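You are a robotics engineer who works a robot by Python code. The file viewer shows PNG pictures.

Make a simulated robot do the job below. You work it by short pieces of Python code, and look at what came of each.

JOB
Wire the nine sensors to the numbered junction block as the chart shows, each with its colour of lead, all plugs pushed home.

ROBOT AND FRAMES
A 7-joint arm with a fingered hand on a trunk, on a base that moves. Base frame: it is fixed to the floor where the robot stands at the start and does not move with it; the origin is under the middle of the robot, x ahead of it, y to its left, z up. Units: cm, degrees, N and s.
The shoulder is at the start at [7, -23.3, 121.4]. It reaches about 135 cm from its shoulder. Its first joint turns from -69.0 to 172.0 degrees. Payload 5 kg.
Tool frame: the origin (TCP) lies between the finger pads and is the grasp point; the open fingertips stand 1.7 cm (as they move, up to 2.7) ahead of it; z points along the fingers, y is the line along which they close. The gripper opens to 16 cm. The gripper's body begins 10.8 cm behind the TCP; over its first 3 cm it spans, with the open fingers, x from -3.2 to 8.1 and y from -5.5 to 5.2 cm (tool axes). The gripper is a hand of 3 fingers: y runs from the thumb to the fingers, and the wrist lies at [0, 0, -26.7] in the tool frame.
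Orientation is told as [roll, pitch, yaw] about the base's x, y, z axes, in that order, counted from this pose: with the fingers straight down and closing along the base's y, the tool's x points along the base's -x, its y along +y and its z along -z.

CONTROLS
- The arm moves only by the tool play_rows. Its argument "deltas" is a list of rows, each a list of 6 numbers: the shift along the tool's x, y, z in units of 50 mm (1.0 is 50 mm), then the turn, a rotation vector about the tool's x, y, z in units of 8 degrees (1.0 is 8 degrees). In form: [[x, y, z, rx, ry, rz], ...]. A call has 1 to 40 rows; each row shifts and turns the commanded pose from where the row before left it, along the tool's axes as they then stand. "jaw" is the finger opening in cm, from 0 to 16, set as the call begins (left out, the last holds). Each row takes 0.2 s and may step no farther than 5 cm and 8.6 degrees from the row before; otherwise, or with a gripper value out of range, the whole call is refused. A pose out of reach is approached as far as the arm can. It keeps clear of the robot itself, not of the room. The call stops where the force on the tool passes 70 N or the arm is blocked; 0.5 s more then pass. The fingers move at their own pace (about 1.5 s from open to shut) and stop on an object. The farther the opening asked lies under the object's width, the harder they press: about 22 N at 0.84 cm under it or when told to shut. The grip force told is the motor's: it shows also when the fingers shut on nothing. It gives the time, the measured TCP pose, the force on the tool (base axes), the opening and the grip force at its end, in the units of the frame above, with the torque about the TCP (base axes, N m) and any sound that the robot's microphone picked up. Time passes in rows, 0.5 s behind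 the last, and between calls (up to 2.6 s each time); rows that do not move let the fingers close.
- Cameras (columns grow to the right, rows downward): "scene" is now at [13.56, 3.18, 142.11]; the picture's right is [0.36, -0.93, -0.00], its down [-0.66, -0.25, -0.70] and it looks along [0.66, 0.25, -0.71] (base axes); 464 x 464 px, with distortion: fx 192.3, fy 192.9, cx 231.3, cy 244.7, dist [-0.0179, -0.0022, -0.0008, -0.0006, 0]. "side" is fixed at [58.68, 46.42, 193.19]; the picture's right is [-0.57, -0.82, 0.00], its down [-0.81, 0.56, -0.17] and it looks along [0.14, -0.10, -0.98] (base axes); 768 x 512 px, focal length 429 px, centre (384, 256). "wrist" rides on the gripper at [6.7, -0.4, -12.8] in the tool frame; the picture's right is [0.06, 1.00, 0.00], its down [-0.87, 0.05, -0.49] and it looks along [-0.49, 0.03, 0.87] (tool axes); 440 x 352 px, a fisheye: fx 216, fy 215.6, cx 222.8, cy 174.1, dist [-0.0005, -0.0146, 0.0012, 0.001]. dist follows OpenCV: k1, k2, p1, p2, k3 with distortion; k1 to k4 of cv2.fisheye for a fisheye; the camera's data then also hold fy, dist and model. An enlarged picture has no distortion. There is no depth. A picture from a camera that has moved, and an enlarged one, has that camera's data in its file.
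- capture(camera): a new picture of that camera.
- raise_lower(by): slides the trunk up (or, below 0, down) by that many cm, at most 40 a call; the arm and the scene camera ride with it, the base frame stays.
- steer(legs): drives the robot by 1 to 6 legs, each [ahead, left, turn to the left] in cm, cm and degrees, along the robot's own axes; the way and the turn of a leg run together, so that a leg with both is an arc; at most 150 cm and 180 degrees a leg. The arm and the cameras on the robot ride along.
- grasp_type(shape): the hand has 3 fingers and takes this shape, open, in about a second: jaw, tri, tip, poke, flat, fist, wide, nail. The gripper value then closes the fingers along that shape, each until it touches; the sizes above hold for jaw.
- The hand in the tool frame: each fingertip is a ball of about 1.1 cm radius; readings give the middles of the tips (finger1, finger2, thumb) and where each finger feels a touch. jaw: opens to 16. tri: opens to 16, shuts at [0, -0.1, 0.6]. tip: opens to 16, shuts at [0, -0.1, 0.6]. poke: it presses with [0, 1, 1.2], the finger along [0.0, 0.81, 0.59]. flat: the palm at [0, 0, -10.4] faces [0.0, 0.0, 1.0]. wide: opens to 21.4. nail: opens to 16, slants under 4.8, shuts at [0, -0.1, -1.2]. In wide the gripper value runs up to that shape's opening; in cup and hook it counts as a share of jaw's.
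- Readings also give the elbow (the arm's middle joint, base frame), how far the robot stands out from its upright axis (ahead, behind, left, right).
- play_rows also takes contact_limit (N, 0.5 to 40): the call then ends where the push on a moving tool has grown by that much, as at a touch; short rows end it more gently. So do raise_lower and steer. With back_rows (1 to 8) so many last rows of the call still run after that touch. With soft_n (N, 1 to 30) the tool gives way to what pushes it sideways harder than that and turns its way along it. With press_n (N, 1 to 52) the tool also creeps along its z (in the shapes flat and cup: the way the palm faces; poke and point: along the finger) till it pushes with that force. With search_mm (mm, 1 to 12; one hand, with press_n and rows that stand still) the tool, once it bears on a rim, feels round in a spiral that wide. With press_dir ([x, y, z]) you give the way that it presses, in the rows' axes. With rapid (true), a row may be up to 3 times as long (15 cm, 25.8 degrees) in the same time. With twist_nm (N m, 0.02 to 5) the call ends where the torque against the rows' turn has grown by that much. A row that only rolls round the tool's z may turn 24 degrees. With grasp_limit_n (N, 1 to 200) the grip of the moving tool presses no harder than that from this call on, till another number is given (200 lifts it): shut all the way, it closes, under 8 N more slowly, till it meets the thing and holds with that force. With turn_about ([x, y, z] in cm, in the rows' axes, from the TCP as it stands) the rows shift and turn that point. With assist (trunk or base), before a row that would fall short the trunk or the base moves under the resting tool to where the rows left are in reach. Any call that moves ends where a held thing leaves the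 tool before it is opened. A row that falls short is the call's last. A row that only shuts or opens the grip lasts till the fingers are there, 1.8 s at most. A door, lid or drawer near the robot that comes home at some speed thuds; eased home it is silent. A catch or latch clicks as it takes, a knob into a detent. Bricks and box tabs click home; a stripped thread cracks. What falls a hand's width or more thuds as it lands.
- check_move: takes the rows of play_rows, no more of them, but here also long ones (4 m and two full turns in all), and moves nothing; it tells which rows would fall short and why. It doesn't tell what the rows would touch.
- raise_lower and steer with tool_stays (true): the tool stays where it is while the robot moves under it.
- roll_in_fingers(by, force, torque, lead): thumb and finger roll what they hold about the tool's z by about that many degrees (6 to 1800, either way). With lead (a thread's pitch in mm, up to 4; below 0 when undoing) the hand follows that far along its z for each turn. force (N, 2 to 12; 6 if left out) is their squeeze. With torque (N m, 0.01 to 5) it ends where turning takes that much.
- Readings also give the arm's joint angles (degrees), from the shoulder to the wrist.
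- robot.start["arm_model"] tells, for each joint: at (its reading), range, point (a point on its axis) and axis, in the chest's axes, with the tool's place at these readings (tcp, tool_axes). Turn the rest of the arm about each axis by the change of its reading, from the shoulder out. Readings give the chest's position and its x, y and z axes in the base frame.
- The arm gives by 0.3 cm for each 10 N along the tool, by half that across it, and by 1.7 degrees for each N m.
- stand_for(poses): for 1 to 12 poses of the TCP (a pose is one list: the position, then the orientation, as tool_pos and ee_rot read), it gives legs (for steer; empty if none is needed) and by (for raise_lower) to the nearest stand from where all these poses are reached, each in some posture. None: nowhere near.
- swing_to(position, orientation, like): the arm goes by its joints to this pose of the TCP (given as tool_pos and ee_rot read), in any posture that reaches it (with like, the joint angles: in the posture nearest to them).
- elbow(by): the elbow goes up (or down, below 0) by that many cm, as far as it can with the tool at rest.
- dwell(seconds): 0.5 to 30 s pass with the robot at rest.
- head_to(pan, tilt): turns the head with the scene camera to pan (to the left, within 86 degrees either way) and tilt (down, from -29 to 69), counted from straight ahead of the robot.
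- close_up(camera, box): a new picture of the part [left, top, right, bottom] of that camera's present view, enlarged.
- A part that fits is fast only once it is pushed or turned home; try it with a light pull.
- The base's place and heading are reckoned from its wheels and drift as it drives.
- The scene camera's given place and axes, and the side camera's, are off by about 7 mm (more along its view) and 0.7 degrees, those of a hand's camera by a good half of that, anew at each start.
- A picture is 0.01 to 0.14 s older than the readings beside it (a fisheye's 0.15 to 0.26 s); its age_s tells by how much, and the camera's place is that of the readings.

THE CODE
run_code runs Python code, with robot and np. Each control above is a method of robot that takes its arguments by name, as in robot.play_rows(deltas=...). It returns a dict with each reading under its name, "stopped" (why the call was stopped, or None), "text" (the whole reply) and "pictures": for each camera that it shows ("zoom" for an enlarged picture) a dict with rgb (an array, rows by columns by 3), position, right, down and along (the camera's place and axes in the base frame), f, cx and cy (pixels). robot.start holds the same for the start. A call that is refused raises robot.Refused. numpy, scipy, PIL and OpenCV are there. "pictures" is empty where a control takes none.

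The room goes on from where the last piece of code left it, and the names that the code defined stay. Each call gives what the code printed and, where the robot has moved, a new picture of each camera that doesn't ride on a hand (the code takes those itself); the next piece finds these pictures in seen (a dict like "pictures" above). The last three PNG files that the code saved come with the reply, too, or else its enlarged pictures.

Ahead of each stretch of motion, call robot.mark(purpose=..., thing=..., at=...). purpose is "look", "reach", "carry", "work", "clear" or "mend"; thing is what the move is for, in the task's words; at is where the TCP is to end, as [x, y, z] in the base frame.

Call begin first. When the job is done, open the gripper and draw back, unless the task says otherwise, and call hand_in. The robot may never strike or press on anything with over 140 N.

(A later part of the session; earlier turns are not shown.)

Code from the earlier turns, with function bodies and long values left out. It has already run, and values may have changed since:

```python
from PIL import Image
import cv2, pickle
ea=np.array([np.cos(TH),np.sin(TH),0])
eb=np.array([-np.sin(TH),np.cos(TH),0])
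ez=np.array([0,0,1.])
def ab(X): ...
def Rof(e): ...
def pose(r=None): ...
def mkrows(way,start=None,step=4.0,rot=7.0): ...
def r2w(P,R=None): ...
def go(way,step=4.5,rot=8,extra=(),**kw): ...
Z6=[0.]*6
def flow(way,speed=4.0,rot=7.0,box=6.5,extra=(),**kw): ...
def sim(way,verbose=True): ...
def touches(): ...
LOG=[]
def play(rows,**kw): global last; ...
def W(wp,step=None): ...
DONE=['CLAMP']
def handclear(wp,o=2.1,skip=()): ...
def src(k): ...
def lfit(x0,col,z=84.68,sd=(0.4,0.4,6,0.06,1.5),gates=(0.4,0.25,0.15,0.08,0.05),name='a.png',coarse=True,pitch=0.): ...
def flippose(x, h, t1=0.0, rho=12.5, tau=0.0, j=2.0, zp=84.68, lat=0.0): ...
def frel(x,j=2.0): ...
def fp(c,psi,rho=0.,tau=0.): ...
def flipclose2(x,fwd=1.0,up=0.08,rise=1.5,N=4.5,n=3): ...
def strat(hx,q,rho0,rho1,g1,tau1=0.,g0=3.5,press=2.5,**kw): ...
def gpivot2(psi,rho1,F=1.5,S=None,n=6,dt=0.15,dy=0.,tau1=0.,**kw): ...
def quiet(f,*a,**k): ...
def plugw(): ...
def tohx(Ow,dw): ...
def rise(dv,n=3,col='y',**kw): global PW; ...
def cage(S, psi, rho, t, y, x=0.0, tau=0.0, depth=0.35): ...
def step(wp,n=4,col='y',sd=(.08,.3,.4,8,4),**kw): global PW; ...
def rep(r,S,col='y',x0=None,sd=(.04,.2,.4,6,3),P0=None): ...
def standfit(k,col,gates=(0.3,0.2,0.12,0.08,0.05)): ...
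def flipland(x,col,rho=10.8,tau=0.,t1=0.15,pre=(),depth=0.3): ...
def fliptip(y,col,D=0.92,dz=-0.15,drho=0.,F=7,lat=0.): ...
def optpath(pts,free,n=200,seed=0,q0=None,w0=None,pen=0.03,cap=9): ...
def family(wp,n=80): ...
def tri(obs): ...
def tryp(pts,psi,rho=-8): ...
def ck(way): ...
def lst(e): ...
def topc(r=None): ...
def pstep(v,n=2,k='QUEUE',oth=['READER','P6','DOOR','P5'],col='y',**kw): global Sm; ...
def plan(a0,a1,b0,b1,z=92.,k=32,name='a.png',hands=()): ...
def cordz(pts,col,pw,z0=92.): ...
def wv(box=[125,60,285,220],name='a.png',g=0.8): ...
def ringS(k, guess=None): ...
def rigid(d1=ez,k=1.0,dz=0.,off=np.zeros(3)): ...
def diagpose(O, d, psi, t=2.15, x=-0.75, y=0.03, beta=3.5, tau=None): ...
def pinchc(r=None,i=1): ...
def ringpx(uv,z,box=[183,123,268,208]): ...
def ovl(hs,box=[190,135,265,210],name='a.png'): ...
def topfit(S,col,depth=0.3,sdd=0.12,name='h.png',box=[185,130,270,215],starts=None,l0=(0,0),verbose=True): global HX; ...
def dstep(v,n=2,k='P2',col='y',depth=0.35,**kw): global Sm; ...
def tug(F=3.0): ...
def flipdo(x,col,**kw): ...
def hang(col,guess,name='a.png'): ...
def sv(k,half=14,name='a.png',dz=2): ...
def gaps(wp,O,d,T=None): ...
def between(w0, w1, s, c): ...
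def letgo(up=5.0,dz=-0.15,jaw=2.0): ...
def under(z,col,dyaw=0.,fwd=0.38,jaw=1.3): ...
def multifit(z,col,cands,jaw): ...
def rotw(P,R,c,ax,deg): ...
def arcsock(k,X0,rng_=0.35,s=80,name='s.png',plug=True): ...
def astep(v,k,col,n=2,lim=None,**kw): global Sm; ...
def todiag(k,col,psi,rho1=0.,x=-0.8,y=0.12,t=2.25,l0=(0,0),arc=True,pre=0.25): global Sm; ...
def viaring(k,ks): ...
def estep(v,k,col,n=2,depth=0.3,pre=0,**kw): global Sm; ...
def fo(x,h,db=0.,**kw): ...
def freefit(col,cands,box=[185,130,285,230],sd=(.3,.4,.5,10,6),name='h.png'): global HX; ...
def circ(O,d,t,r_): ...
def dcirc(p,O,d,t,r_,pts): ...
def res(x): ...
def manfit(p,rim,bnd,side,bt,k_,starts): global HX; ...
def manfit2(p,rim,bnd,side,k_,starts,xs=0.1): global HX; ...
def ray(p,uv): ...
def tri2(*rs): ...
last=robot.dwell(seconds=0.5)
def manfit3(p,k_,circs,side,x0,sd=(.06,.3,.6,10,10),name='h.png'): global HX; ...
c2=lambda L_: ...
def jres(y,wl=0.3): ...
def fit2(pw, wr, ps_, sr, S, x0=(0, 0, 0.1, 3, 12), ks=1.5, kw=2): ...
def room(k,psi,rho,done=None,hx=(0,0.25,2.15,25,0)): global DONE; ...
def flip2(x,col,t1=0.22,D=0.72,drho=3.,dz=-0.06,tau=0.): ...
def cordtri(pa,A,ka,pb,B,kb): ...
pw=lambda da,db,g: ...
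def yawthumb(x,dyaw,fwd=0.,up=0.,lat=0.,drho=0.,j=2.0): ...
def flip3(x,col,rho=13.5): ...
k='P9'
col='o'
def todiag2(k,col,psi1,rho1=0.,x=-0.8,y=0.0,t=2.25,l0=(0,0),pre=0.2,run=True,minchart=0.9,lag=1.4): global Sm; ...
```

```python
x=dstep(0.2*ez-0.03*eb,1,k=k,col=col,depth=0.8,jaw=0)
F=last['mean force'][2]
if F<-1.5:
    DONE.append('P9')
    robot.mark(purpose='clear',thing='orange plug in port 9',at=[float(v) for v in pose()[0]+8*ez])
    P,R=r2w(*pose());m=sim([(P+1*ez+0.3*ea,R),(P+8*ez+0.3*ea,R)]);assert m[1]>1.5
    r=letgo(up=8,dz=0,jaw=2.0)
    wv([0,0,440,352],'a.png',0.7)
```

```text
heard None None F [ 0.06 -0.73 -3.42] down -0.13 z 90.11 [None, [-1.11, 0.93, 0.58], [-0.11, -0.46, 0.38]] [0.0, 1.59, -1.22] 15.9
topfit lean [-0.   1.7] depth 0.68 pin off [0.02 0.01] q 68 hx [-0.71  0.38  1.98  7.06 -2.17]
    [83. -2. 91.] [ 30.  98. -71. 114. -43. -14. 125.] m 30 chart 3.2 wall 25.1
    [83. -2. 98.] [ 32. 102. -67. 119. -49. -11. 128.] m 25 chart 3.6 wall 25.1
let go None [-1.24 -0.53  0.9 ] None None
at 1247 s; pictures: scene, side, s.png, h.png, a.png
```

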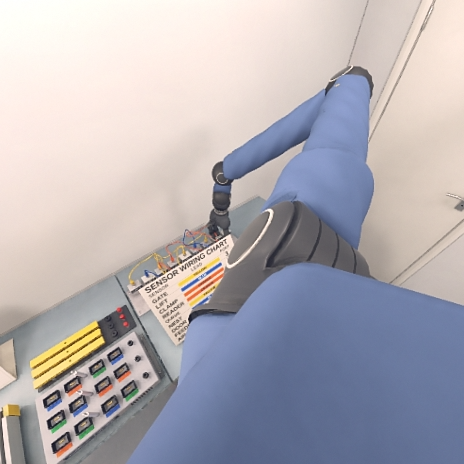

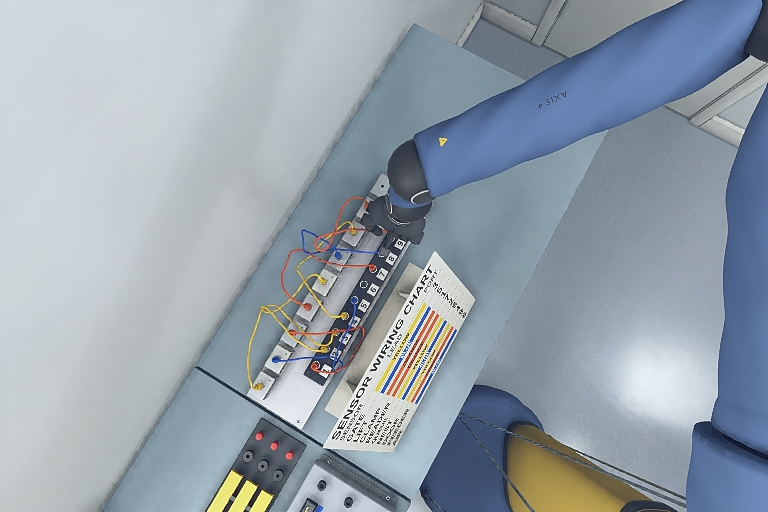

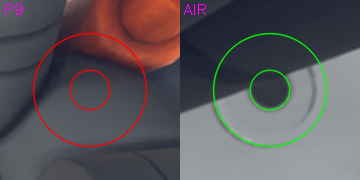

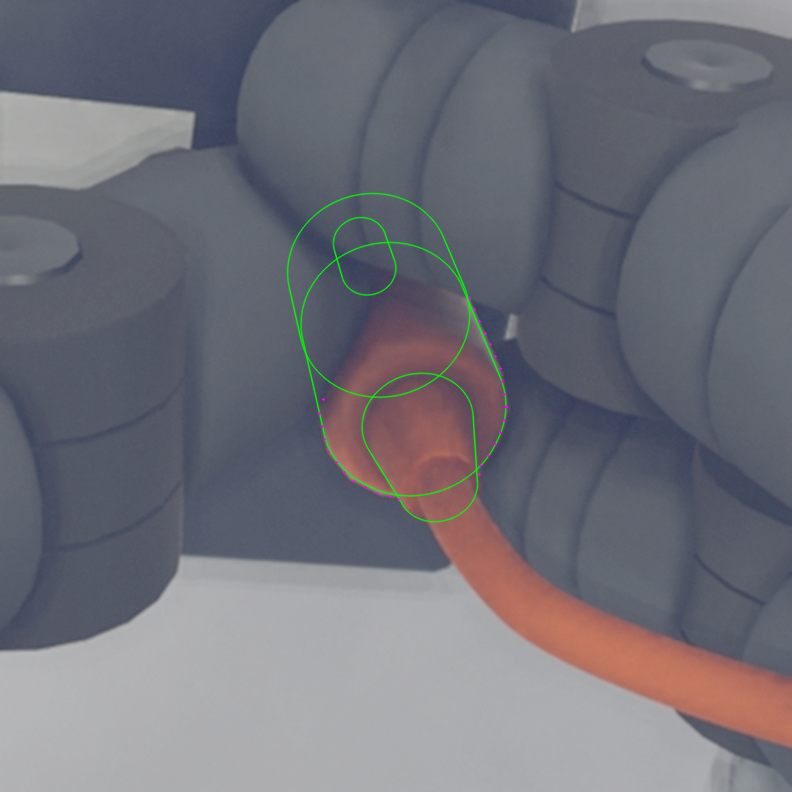

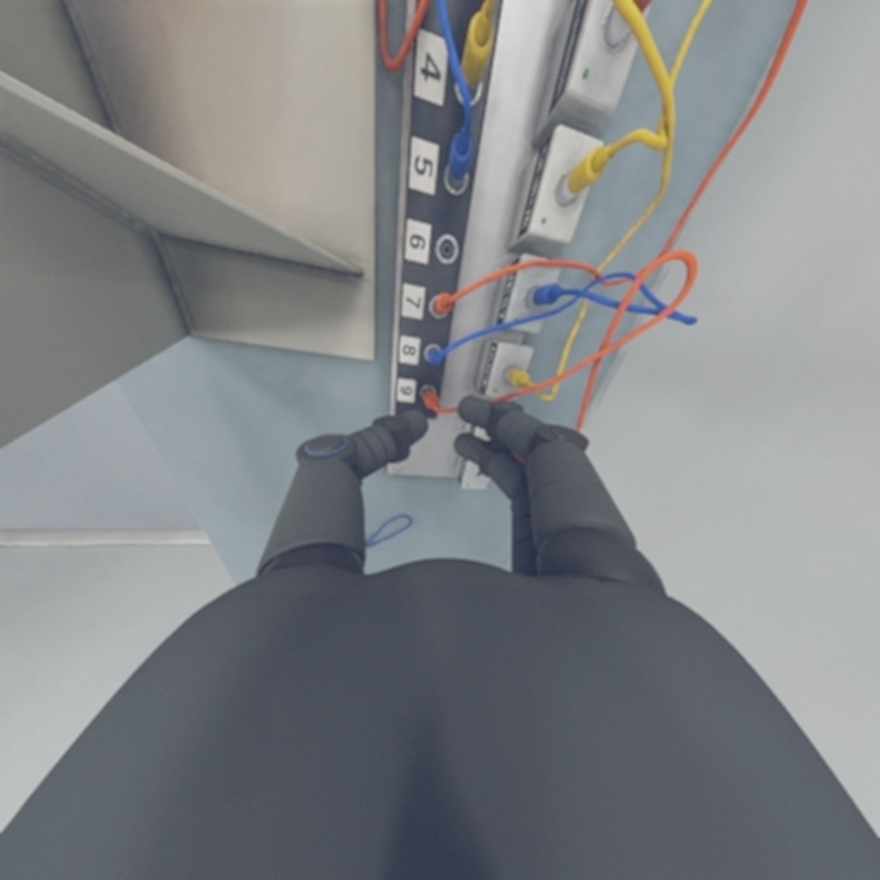

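```python
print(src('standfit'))
for psi in (-215,-200,-185,-170,-150,-135,-120,-105,-90,-75,-60,-45,-35,-20):
    print(psi,[room('P6',psi,rho,DONE) for rho in (-22,-12)])
for e in LOG:
    if 1040<e['time']<1064 and 'fingertips' in e: print(e['time'],e['ee_rot'],e['tool_pos'],e['opening'],e.get('heard'))
```

```text
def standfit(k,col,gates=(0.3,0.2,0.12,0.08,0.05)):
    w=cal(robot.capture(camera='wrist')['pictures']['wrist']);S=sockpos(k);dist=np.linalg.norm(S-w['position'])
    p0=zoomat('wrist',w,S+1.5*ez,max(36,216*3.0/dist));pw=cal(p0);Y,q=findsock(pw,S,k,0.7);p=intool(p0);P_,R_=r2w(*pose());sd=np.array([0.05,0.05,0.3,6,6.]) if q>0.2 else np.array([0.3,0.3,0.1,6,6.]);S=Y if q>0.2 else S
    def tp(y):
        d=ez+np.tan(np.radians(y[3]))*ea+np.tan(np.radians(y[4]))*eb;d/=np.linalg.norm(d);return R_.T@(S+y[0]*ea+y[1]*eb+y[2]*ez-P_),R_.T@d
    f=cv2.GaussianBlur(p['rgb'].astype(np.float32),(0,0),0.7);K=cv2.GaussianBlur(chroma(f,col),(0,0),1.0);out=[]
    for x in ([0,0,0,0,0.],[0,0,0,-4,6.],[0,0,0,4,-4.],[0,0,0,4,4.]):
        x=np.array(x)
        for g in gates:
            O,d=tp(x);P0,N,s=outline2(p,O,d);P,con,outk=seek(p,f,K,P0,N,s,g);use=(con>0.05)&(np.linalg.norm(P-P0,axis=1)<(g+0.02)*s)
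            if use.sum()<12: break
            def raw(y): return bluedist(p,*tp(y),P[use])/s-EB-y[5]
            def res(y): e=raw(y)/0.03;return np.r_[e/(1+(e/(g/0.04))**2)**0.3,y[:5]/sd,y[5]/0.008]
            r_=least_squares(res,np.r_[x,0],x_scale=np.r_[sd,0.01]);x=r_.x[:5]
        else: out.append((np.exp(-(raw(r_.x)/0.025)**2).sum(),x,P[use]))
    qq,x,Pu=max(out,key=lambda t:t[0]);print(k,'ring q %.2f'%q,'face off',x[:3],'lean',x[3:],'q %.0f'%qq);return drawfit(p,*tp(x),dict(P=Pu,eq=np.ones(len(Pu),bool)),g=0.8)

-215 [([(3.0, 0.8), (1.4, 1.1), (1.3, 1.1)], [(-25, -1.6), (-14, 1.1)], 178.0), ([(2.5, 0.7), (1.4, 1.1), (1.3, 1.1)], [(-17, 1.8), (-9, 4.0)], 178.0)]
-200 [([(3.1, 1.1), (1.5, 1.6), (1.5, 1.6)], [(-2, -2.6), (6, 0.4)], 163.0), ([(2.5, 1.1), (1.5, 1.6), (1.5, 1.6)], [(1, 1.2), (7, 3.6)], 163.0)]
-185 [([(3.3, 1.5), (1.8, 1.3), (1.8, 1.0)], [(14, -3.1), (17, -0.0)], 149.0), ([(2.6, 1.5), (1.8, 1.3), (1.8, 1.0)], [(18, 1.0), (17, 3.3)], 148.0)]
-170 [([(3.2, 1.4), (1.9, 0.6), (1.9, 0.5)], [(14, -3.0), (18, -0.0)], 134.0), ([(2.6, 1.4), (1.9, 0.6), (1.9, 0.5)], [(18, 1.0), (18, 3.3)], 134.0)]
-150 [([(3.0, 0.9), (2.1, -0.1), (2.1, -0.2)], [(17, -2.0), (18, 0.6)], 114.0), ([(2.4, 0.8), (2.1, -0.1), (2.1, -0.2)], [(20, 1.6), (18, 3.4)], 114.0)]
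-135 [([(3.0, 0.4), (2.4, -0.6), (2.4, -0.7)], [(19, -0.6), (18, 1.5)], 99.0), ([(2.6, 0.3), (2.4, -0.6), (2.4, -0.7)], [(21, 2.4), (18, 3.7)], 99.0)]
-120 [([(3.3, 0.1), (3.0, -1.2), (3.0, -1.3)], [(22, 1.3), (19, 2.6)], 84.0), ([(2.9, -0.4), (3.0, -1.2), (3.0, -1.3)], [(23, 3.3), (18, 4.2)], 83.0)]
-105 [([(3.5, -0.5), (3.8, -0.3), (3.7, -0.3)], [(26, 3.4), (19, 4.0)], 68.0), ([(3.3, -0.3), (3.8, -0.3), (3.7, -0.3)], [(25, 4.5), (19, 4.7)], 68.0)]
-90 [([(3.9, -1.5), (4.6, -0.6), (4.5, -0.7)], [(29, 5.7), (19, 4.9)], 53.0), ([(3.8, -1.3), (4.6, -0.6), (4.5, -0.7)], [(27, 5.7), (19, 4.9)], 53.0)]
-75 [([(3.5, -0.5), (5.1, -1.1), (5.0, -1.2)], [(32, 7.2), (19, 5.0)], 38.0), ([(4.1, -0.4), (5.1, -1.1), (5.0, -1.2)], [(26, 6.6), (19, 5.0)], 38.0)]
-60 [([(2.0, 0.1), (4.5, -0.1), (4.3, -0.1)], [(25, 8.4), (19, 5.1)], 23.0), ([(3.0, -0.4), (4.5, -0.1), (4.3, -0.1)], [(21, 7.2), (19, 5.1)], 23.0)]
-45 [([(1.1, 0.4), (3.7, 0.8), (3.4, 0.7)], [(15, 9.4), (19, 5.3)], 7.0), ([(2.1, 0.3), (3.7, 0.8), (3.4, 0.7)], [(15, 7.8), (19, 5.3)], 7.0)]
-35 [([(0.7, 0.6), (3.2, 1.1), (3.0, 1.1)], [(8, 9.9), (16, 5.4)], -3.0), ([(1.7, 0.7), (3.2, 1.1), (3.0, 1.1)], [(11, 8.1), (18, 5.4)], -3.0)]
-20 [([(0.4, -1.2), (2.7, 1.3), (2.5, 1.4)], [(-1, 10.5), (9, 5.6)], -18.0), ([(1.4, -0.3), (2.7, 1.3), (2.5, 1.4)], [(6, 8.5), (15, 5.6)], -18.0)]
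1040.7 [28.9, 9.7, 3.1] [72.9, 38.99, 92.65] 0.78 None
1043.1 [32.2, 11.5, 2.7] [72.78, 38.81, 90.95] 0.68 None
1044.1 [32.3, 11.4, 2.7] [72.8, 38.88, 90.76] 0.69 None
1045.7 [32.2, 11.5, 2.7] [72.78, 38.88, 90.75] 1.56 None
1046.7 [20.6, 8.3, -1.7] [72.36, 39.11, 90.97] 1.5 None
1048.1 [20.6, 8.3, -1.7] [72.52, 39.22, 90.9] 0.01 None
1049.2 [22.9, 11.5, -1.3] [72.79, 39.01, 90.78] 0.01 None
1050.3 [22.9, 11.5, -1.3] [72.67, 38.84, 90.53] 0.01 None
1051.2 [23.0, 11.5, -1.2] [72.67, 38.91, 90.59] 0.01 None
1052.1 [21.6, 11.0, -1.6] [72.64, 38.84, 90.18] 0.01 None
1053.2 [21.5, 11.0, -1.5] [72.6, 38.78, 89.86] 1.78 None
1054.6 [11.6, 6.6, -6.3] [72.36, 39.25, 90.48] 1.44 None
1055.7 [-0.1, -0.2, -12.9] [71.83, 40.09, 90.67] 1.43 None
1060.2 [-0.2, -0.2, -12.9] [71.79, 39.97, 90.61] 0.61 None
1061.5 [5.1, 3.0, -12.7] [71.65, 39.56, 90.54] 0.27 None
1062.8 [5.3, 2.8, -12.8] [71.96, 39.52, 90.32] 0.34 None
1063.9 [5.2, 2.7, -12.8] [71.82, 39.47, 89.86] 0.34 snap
at 1247 s; pictures: none, as the robot has not moved
```

```python
sn=[i for i,e in enumerate(LOG) if e.get('heard') and 'snap' in str(e.get('heard'))]
print([(LOG[i]['time']) for i in sn])
def ang(e):
    R=r2w(np.zeros(3),Rof(e['ee_rot']))[1];y=-R[:,1];return 'psi %.0f rho %.1f tau %.1f'%(np.degrees(np.arctan2(y@eb,y@ea)),np.degrees(np.arcsin(y[2])),-np.degrees(np.arcsin(R[2,0])))
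for j in sn:
    e=LOG[j];p=ab(r2w(np.array(e['tool_pos'])))
    print(j,e['time'],p.round(1),ang(e))
ims=[]
for kk,cc in (('P5','b'),('QUEUE','y'),('P7','o'),('P8','b'),('NEST','b'),('P4','y')):
    try: ims.append(cv2.resize(standfit(kk,cc),(330,330)))
    except Exception as ex: print(kk,ex);ims.append(np.zeros((330,330,3),np.uint8))
Image.fromarray(np.vstack([np.hstack(ims[:3]),np.hstack(ims[3:])])).save('a.png')
```

```text
[188.2, 219.1, 311.3, 346.3, 445.6, 593.9, 700.0, 749.7, 843.9, 898.0, 968.4, 1063.9, 1098.6, 1144.1, 1207.7, 1243.3]
18 188.2 [92.4 29.9 92.3] psi 114 rho 5.5 tau 7.6
31 219.1 [83.2 32.4 89.6] psi 35 rho -1.6 tau 9.3
72 311.3 [91.4 35.6 92. ] psi 23 rho 0.6 tau 7.9
89 346.3 [83.4 15.4 89.5] psi 25 rho 0.1 tau 7.1
121 445.6 [90.5 43.8 92.7] psi 139 rho -13.7 tau -2.9
193 593.9 [83.  23.5 90.3] psi -66 rho 1.6 tau -0.1
230 700.0 [90.7 16.6 91.7] psi 103 rho -0.9 tau -0.2
255 749.7 [82.2 29.3 89.8] psi -165 rho -6.7 tau -1.1
281 843.9 [91.7  1.6 92.6] psi 83 rho -1.6 tau -12.8
308 898.0 [82.4 20.6 89.8] psi -177 rho -1.2 tau -0.3
334 968.4 [90.6 23.1 92.6] psi 176 rho -7.5 tau 0.1
383 1063.9 [81.9  6.6 89.9] psi -128 rho -5.2 tau -2.7
401 1098.6 [82.8  0.9 89.6] psi -33 rho -9.2 tau 1.9
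426 1144.1 [90.9  9.1 92.3] psi 180 rho 0.4 tau 4.3
466 1207.7 [90.7 -5.1 92.6] psi 164 rho -7.2 tau -7.6
488 1243.3 [82.3 -1.8 89.7] psi -175 rho -7.3 tau -0.1
P5 max() iterable argument is empty
QUEUE ring q 0.22 face off [-0.11  0.06 -0.6 ] lean [2.08 1.08] q 135
P7 ring q 0.36 face off [-0.03  0.05  0.15] lean [1.38 1.88] q 136
P8 ring q 0.32 face off [-0.04 -0.01 -0.03] lean [-2.12  1.14] q 119
NEST ring q 0.20 face off [-0.14  0.23 -0.38] lean [ 0.89 -0.64] q 167
P4 max() iterable argument is empty
at 1247 s; pictures: a.png
```

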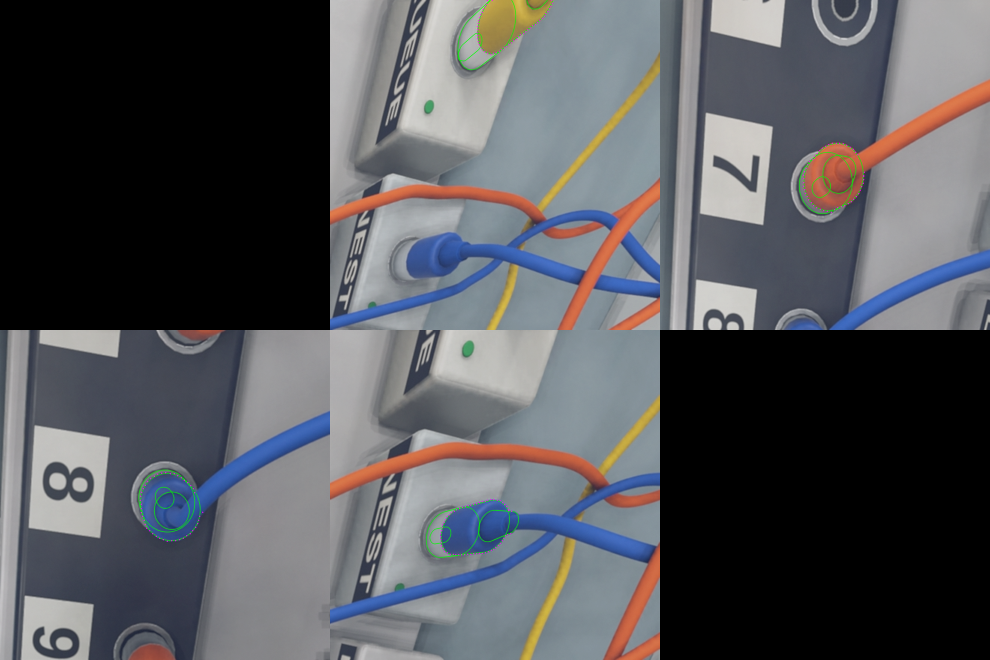

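```python
for j in list(range(243,256))+list(range(292,309)):
    e=LOG[j]
    if 'tool_pos' not in e: continue
    p=ab(r2w(np.array(e['tool_pos'])));f=ab(np.array(e.get('mean force') or e['ft_force']))
    print(j,e['time'],p.round(2),ang(e),f.round(1),[t[1] for t in e['fingertips']],e['opening'],e['grip_force'],e.get('heard'),(e['stopped'] or '')[:20])
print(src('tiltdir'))
plan(56,88,-54,-22,z=84.6,k=28,name='a.png')
```

```text
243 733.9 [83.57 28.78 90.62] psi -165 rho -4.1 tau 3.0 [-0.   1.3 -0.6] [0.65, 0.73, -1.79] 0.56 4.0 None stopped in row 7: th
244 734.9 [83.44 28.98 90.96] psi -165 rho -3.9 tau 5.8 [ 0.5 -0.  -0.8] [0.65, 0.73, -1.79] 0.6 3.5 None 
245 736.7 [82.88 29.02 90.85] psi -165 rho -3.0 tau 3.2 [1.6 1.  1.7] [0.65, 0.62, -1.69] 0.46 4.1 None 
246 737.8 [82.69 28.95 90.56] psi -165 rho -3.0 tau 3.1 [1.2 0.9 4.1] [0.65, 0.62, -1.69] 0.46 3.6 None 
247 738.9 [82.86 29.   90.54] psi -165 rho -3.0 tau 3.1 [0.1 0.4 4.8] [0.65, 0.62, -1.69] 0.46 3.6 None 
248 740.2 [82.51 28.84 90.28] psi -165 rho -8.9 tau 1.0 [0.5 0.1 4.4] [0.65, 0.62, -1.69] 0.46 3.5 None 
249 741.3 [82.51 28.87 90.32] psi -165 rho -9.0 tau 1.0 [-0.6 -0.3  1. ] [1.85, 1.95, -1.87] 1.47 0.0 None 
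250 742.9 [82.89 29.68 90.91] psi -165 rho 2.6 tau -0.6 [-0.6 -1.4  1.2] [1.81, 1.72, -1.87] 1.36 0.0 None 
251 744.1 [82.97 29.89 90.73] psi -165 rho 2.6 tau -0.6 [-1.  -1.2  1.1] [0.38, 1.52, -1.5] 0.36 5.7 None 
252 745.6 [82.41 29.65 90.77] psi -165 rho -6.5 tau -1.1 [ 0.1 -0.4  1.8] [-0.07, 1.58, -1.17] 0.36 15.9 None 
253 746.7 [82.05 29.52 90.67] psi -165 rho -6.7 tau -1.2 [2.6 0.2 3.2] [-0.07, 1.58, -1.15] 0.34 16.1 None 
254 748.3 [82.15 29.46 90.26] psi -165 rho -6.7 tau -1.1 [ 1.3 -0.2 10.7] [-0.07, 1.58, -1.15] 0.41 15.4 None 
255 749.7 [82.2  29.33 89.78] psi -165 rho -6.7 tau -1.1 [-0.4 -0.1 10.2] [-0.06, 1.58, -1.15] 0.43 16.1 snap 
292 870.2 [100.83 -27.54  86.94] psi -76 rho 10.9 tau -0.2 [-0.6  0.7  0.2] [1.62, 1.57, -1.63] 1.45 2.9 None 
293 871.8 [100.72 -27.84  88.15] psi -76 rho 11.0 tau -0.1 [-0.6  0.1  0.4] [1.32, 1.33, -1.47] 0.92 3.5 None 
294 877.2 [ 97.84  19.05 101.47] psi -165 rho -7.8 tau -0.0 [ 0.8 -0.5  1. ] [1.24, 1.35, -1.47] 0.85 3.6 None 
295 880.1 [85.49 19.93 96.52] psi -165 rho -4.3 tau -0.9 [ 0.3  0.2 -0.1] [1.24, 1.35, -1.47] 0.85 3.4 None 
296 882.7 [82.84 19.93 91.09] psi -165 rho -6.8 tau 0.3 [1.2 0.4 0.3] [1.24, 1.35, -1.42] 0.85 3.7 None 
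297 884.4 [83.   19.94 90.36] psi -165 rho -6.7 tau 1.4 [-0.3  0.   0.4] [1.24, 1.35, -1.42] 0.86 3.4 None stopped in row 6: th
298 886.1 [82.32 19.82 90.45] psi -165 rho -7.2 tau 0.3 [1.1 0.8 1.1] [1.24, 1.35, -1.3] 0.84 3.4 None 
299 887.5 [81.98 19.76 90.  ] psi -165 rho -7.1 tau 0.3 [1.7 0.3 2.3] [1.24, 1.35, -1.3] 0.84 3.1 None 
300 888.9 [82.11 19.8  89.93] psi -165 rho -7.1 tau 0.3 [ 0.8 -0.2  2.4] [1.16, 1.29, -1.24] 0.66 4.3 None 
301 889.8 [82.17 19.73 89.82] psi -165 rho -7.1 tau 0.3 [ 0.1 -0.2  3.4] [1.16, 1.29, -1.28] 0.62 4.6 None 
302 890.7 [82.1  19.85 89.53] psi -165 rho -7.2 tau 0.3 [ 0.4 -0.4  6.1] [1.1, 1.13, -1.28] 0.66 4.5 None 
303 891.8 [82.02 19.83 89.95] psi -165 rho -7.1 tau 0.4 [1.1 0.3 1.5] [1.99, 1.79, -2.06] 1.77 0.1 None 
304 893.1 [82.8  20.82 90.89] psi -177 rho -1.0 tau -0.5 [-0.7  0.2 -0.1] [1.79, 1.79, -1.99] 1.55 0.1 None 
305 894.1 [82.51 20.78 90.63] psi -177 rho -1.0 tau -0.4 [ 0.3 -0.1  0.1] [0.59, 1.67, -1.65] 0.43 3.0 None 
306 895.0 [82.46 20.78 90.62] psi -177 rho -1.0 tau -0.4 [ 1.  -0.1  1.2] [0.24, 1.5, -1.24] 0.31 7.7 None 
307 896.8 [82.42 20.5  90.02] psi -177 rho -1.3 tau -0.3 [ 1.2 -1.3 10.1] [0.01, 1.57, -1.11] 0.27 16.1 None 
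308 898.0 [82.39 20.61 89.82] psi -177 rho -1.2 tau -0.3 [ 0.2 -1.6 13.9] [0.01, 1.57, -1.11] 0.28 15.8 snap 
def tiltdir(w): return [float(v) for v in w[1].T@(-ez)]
at 1247 s; pictures: a.png
```

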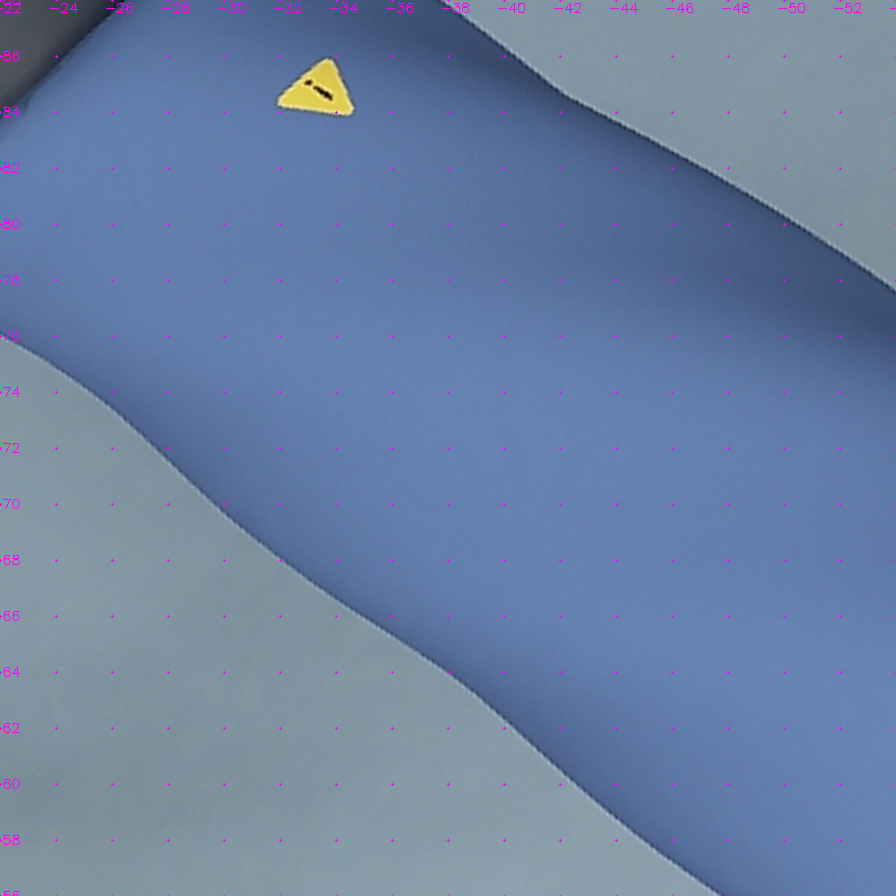

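```python
P,R=r2w(*pose());print(ab(P))
way=[fp((82,-12,100),-170,-3,0),fp((75,-30,98),-155,4,0),fp((67.5,-42.5,93),-146,10,0)]
print(sim(way+[flippose(np.r_[63.5,-43.2,-152,84.68,0],0,rho=13.5)]))
print(sim(way+[flippose(np.r_[65.5,-46.4,-135,84.68,0],0,rho=13.5)]))
for w in way: print(handclear(w,2.0))
```

```text
[83.04 -2.01 98.53]
    [ 82. -12. 101.] [ 30. 109. -69. 112. -47.   0. 115.] m 28 chart 5.4 wall 24.9
    [ 75. -30.  99.] [ 25. 113. -80. 100. -39.  12.  88.] m 34 chart 11.9 wall 26.2
    [ 67. -43.  94.] [ 20. 109. -90.  89. -31.  16.  73.] m 35 chart 26.8 wall 30.0
    [ 65. -42.  87.] [ 20. 103. -93.  85. -32.  14.  80.] m 41 chart 30.7 wall 33.2
(27.620921317830454, 5.388534894519582, 24.86388603773591, 0.004292402962724159)
    [ 82. -12. 101.] [ 30. 109. -69. 112. -47.   0. 115.] m 28 chart 5.4 wall 24.9
    [ 75. -30.  99.] [ 25. 113. -80. 100. -39.  12.  88.] m 34 chart 11.9 wall 26.2
    [ 67. -43.  94.] [ 20. 109. -90.  89. -31.  16.  73.] m 35 chart 26.8 wall 30.0
    [ 67. -45.  87.] [ 17. 102. -91.  83. -30.  12.  64.] m 41 chart 31.7 wall 33.0
(27.620921317830454, 5.388534894519582, 24.86388603773591, 0.004292402962724159)
sens 10.4 block 12.4 wall 22.5 table 15.2 plug 8.2 FEEDER
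sens 17.5 block 23.0 wall 29.0 table 13.0 plug 23.0 FEEDER
sens 27.7 block 32.5 wall 35.5 table 7.8 plug 35.3 P9
at 1247 s; pictures: none, as the robot has not moved
```

```python
robot.mark(purpose='reach',thing='plug of the blue lead for AIR',at=[float(v) for v in W(flippose(np.r_[63.5,-43.2,-152,84.68,0],0,rho=13.5))[0]])
r=flow([W(w) for w in way],speed=3.6,rot=7,box=3,extra=[Z6],jaw=2.0,grasp_limit_n=20)
xa=lfit(np.r_[63.5,-43.2,-152,84.68,0],'b',z=84.68,sd=(.7,.7,8,.05,.3),name='b.png')
xb=lfit(np.r_[65.5,-46.4,-135,84.68,0],'b',z=84.68,sd=(.7,.7,8,.05,.3),name='c.png')
wv([130,60,390,320],'a.png',0.7)
```

```text
rows 17
t 1250.8 stopped: None
  tool_pos [78.98, -11.7, 93.65] | ee_rot [-10.0, 0.4, -31.2] | ft_force [-0.4, 0.1, -0.3] | torque [0.02, 0.0, 0.01] | opening 1.91 | grip_force 0.0 | fingertips [[1.55, 2.16, 0.58], [-1.57, 2.09, 0.65], [0.04, -2.14, 0.49]] | joint angles [21.2, 109.7, -91.5, 89.3, -31.0, 16.2, 73.1] | elbow [57.44, -2.85, 165.75]
  * joints allow a turn about the tool's z of [110.0, -280.0]
   pinch ab [ 67.16 -43.56  93.14] psi 99.0 tilt -3.9 roll -12.0 elbow ab [ 51. -26. 166.] chart 34.7 wall 34.1
lfit [  63.23  -43.37 -150.82   84.66    0.14] n 224 q 204 rms 0.008
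lfit [  65.33  -46.35 -132.73   84.67    0.1 ] n 213 q 193 rms 0.009
at 1251 s; pictures: scene, side, b.png, c.png, a.png
```

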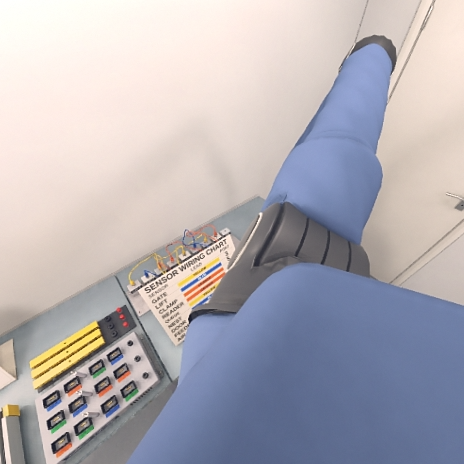

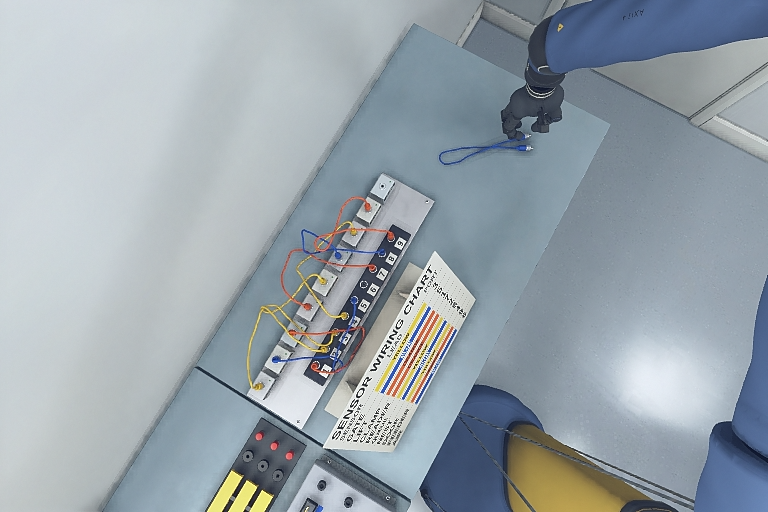

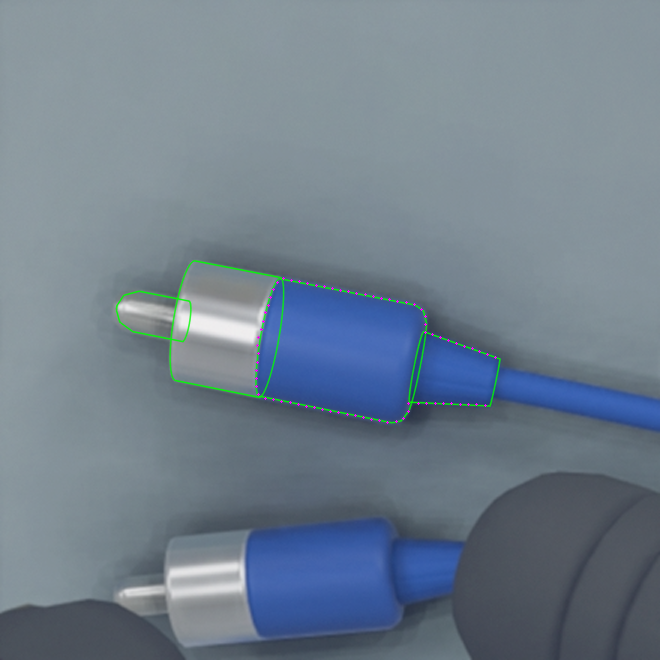

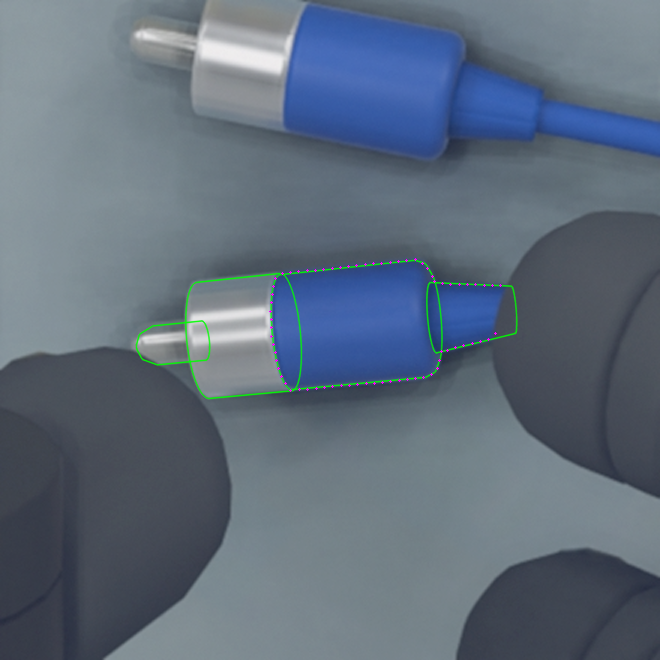

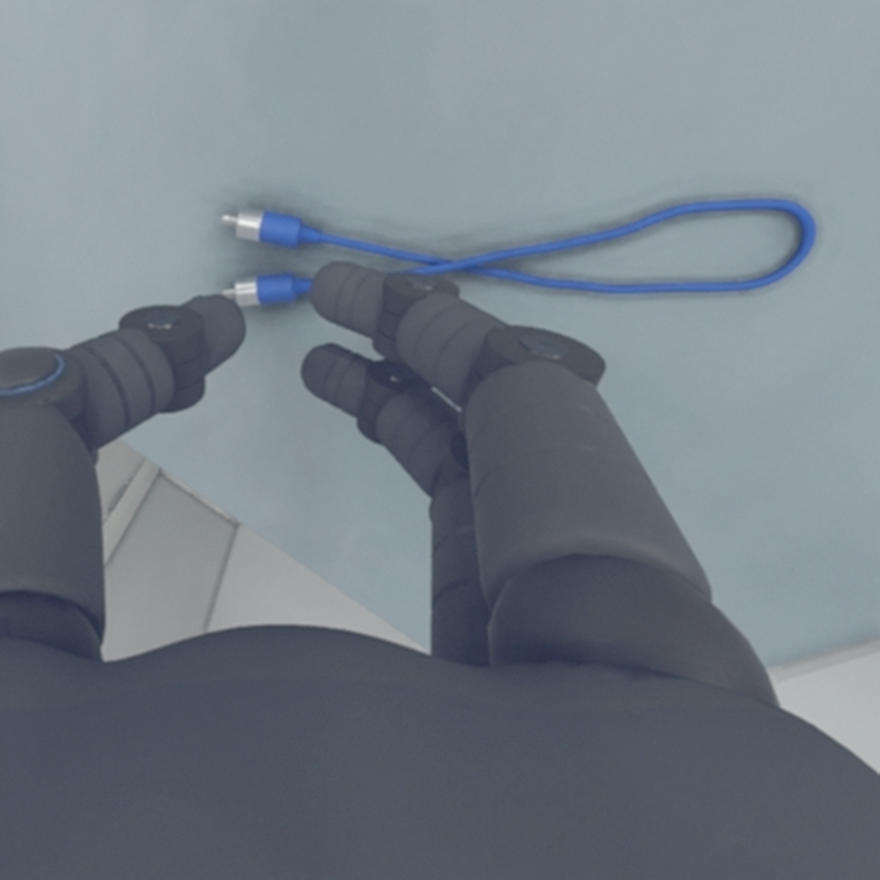

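```python
robot.mark(purpose='reach',thing='plug of the blue lead for AIR',at=[float(v) for v in W(flippose(xb,0,rho=13.5))[0]])
wh=flippose(xb+[0,0,-3,0,0],0.9,t1=0.35,rho=14.5,lat=-0.07)
r=go([W(flippose(xb+[0,0,-3,0,0],2.8,t1=0.35,rho=13.5),2.2),W(wh,1.0)],rot=5,extra=[Z6])
xa=lfit(xa,'b',z=84.68,sd=(.4,.4,4,.05,.3),name='b.png')
xb=lfit(xb,'b',z=84.68,sd=(.4,.4,4,.05,.3));o=frel(xb);frel(xa);touches()
```

```text
t 1252.1 stopped: None
  tool_pos [79.87, -12.98, 87.28] | ee_rot [-14.6, 0.2, -20.9] | ft_force [0.1, 0.3, -0.3] | torque [0.0, 0.04, 0.0] | opening 1.91 | grip_force 0.1 | fingertips [[1.55, 2.16, 0.58], [-1.57, 2.09, 0.65], [0.04, -2.14, 0.49]] | joint angles [17.4, 102.8, -90.0, 84.1, -32.0, 11.5, 64.1] | elbow [60.57, -1.22, 159.79]
  * joints allow a turn about the tool's z of [110.0, -250.0]
   pinch ab [ 67.52 -45.07  86.79] psi 108.8 tilt -6.3 roll -16.1 elbow ab [ 55. -26. 160.] chart 31.5 wall 32.3
lfit [  63.17  -43.19 -150.91   84.62    0.28] n 224 q 199 rms 0.009
lfit [  65.22  -46.12 -132.69   84.61    0.23] n 187 q 163 rms 0.012
   t/lat/up  thumb [ 0.35 -0.14  2.7 ] f1 [4.51 1.14 1.61] f2 [ 4.37 -1.86  1.57]  yaw err -3.0
   t/lat/up  thumb [ 0.74 -3.58  2.7 ] f1 [ 4.3  -1.07  1.61] f2 [ 5.1  -3.96  1.58]  yaw err 15.2
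   touch [] tips [array([ 67.49, -41.92,  86.18]), array([ 69.6 , -44.21,  86.12]), array([ 65.58, -45.89,  87.35])]
at 1252 s; pictures: scene, side, b.png, a.png
```

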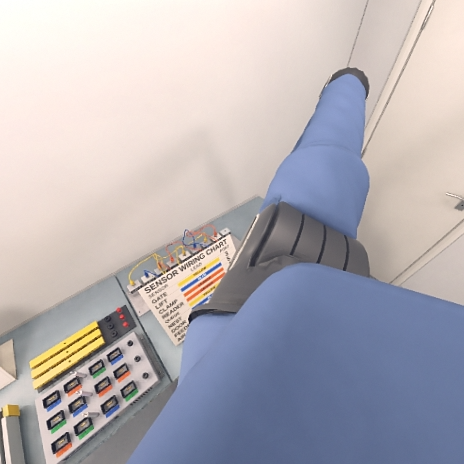

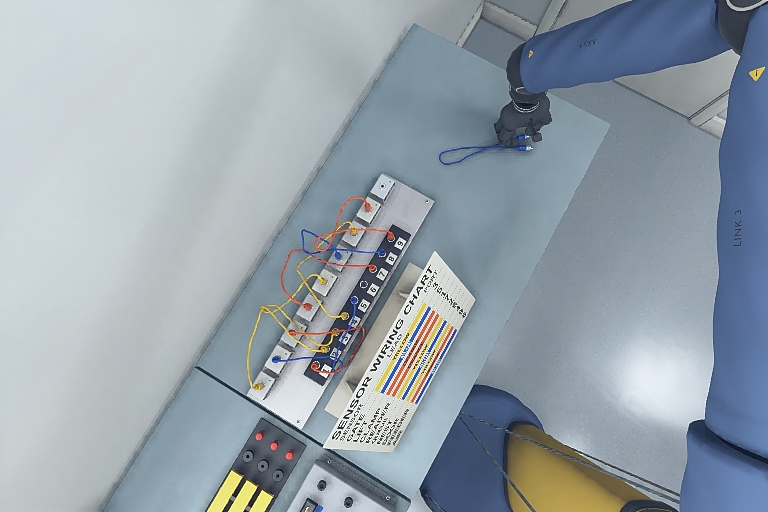

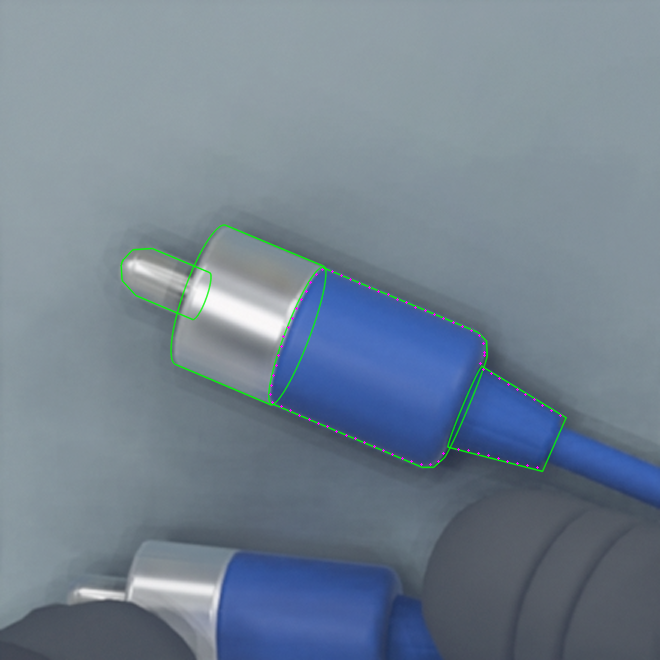

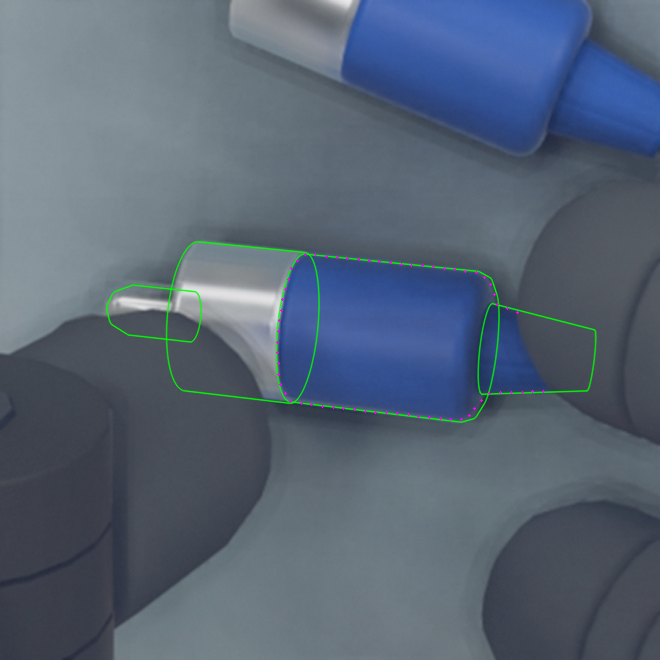

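```python
way=[W(yawthumb(xb,0,up=-0.62,drho=2),0.35),W(yawthumb(xb,-3,up=-0.62,drho=5.5,lat=-0.12,fwd=0.15),1),W(yawthumb(xb,-10,up=-0.62,drho=6,lat=-0.35,fwd=0.28),1)]
r=play(mkrows(way,rot=3.6)+[Z6,Z6]);print(r['mean force']);touches()
xa=lfit(xa,'b',z=84.68,sd=(.4,.4,4,.05,.3),name='b.png')
xb2=lfit(xb+[0.2,-0.2,-8,0,0],'b',z=84.68,sd=(.5,.5,8,.05,.5));o=frel(xb2)
```

```text
[-0.48, -0.16, 1.2]
   touch [] tips [array([ 68.2 , -42.99,  85.21]), array([ 70.  , -45.51,  85.19]), array([ 65.85, -46.37,  86.8 ])]
lfit [  62.9   -42.88 -154.72   84.67   -0.04] n 221 q 209 rms 0.006
lfit [  65.73  -46.88 -137.24   84.67    0.06] n 167 q 151 rms 0.009
   t/lat/up  thumb [0.37 0.26 2.1 ] f1 [4.5  1.15 0.57] f2 [ 4.08 -1.83  0.57]  yaw err -8.7
at 1256 s; pictures: scene, side, b.png, a.png
```

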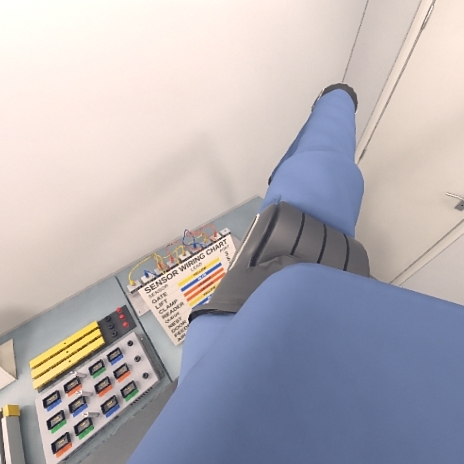

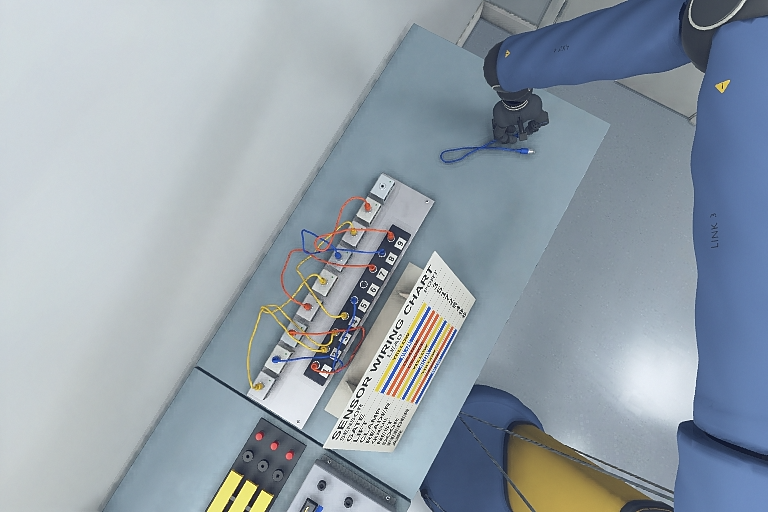

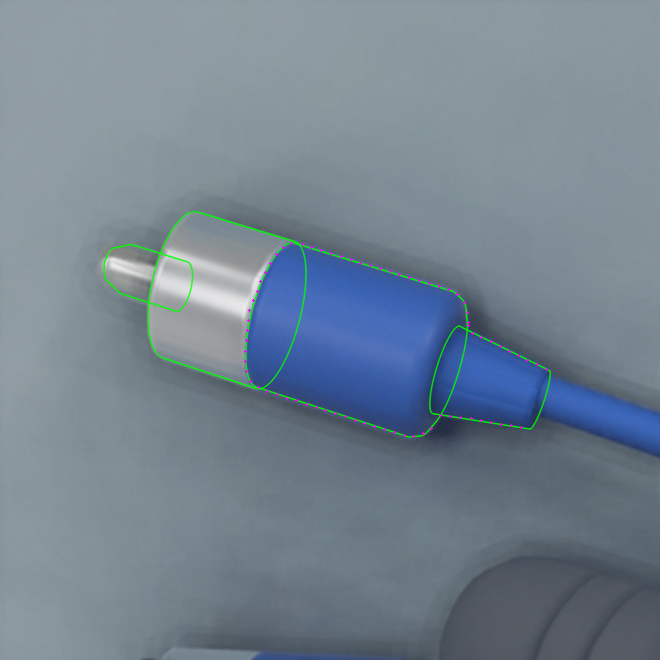

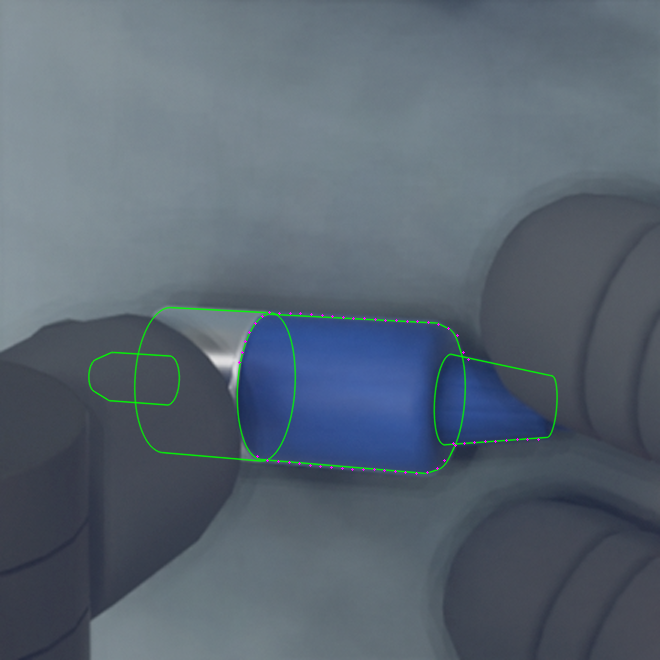

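```python
y,o,z=flip3(xb2,'b')
```

```text
lfit [  65.59  -46.93 -133.4    84.64    1.82] n 172 q 153 rms 0.015
   t/lat/up  thumb [ 0.21 -0.02  1.98] f1 [4.43 1.2  1.07] f2 [ 4.25 -1.8   1.02]  yaw err -3.9
landed [-0.32  0.23  4.15]
   touch [None, None, array([ 65.94, -46.75,  85.5 ])] tips [array([ 67.62, -42.83,  85.3 ]), array([ 69.86, -44.91,  85.35]), array([ 65.9 , -46.76,  86.53])]
lfit [  65.71  -47.01 -133.04   84.65    2.59] n 175 q 148 rms 0.016
   t/lat/up  thumb [ 0.19 -0.01  1.87] f1 [4.33 1.47 0.98] f2 [ 4.34 -1.53  0.96]  yaw err -0.3
draw None F fwd -0.5 lat -0.0 up 6.8
   touch [None, None, array([ 65.57, -47.04,  85.54])] tips [array([ 66.96, -43.34,  85.09]), array([ 69.21, -45.41,  85.14]), array([ 65.23, -47.48,  86.38])]
[-0.5, -0.1, 7.9] [[1.49, 2.07, 0.71], [-1.57, 2.09, 0.65], [-0.08, -2.32, 0.5]]
   touch [None, None, array([ 65.5 , -47.08,  85.57])] tips [array([ 66.96, -43.35,  85.08]), array([ 69.21, -45.42,  85.13]), array([ 65.22, -47.49,  86.37])]
lfit [  65.43  -47.09 -130.05   84.56  -31.4 ] n 169 q 147 rms 0.010
   t/lat/up  thumb [ 0.65 -0.03  1.65] f1 [ 3.63  1.24 -1.45] f2 [ 3.5  -1.76 -1.4 ]  yaw err -3.2
at 1261 s; pictures: scene, side, b.png, a.png
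```

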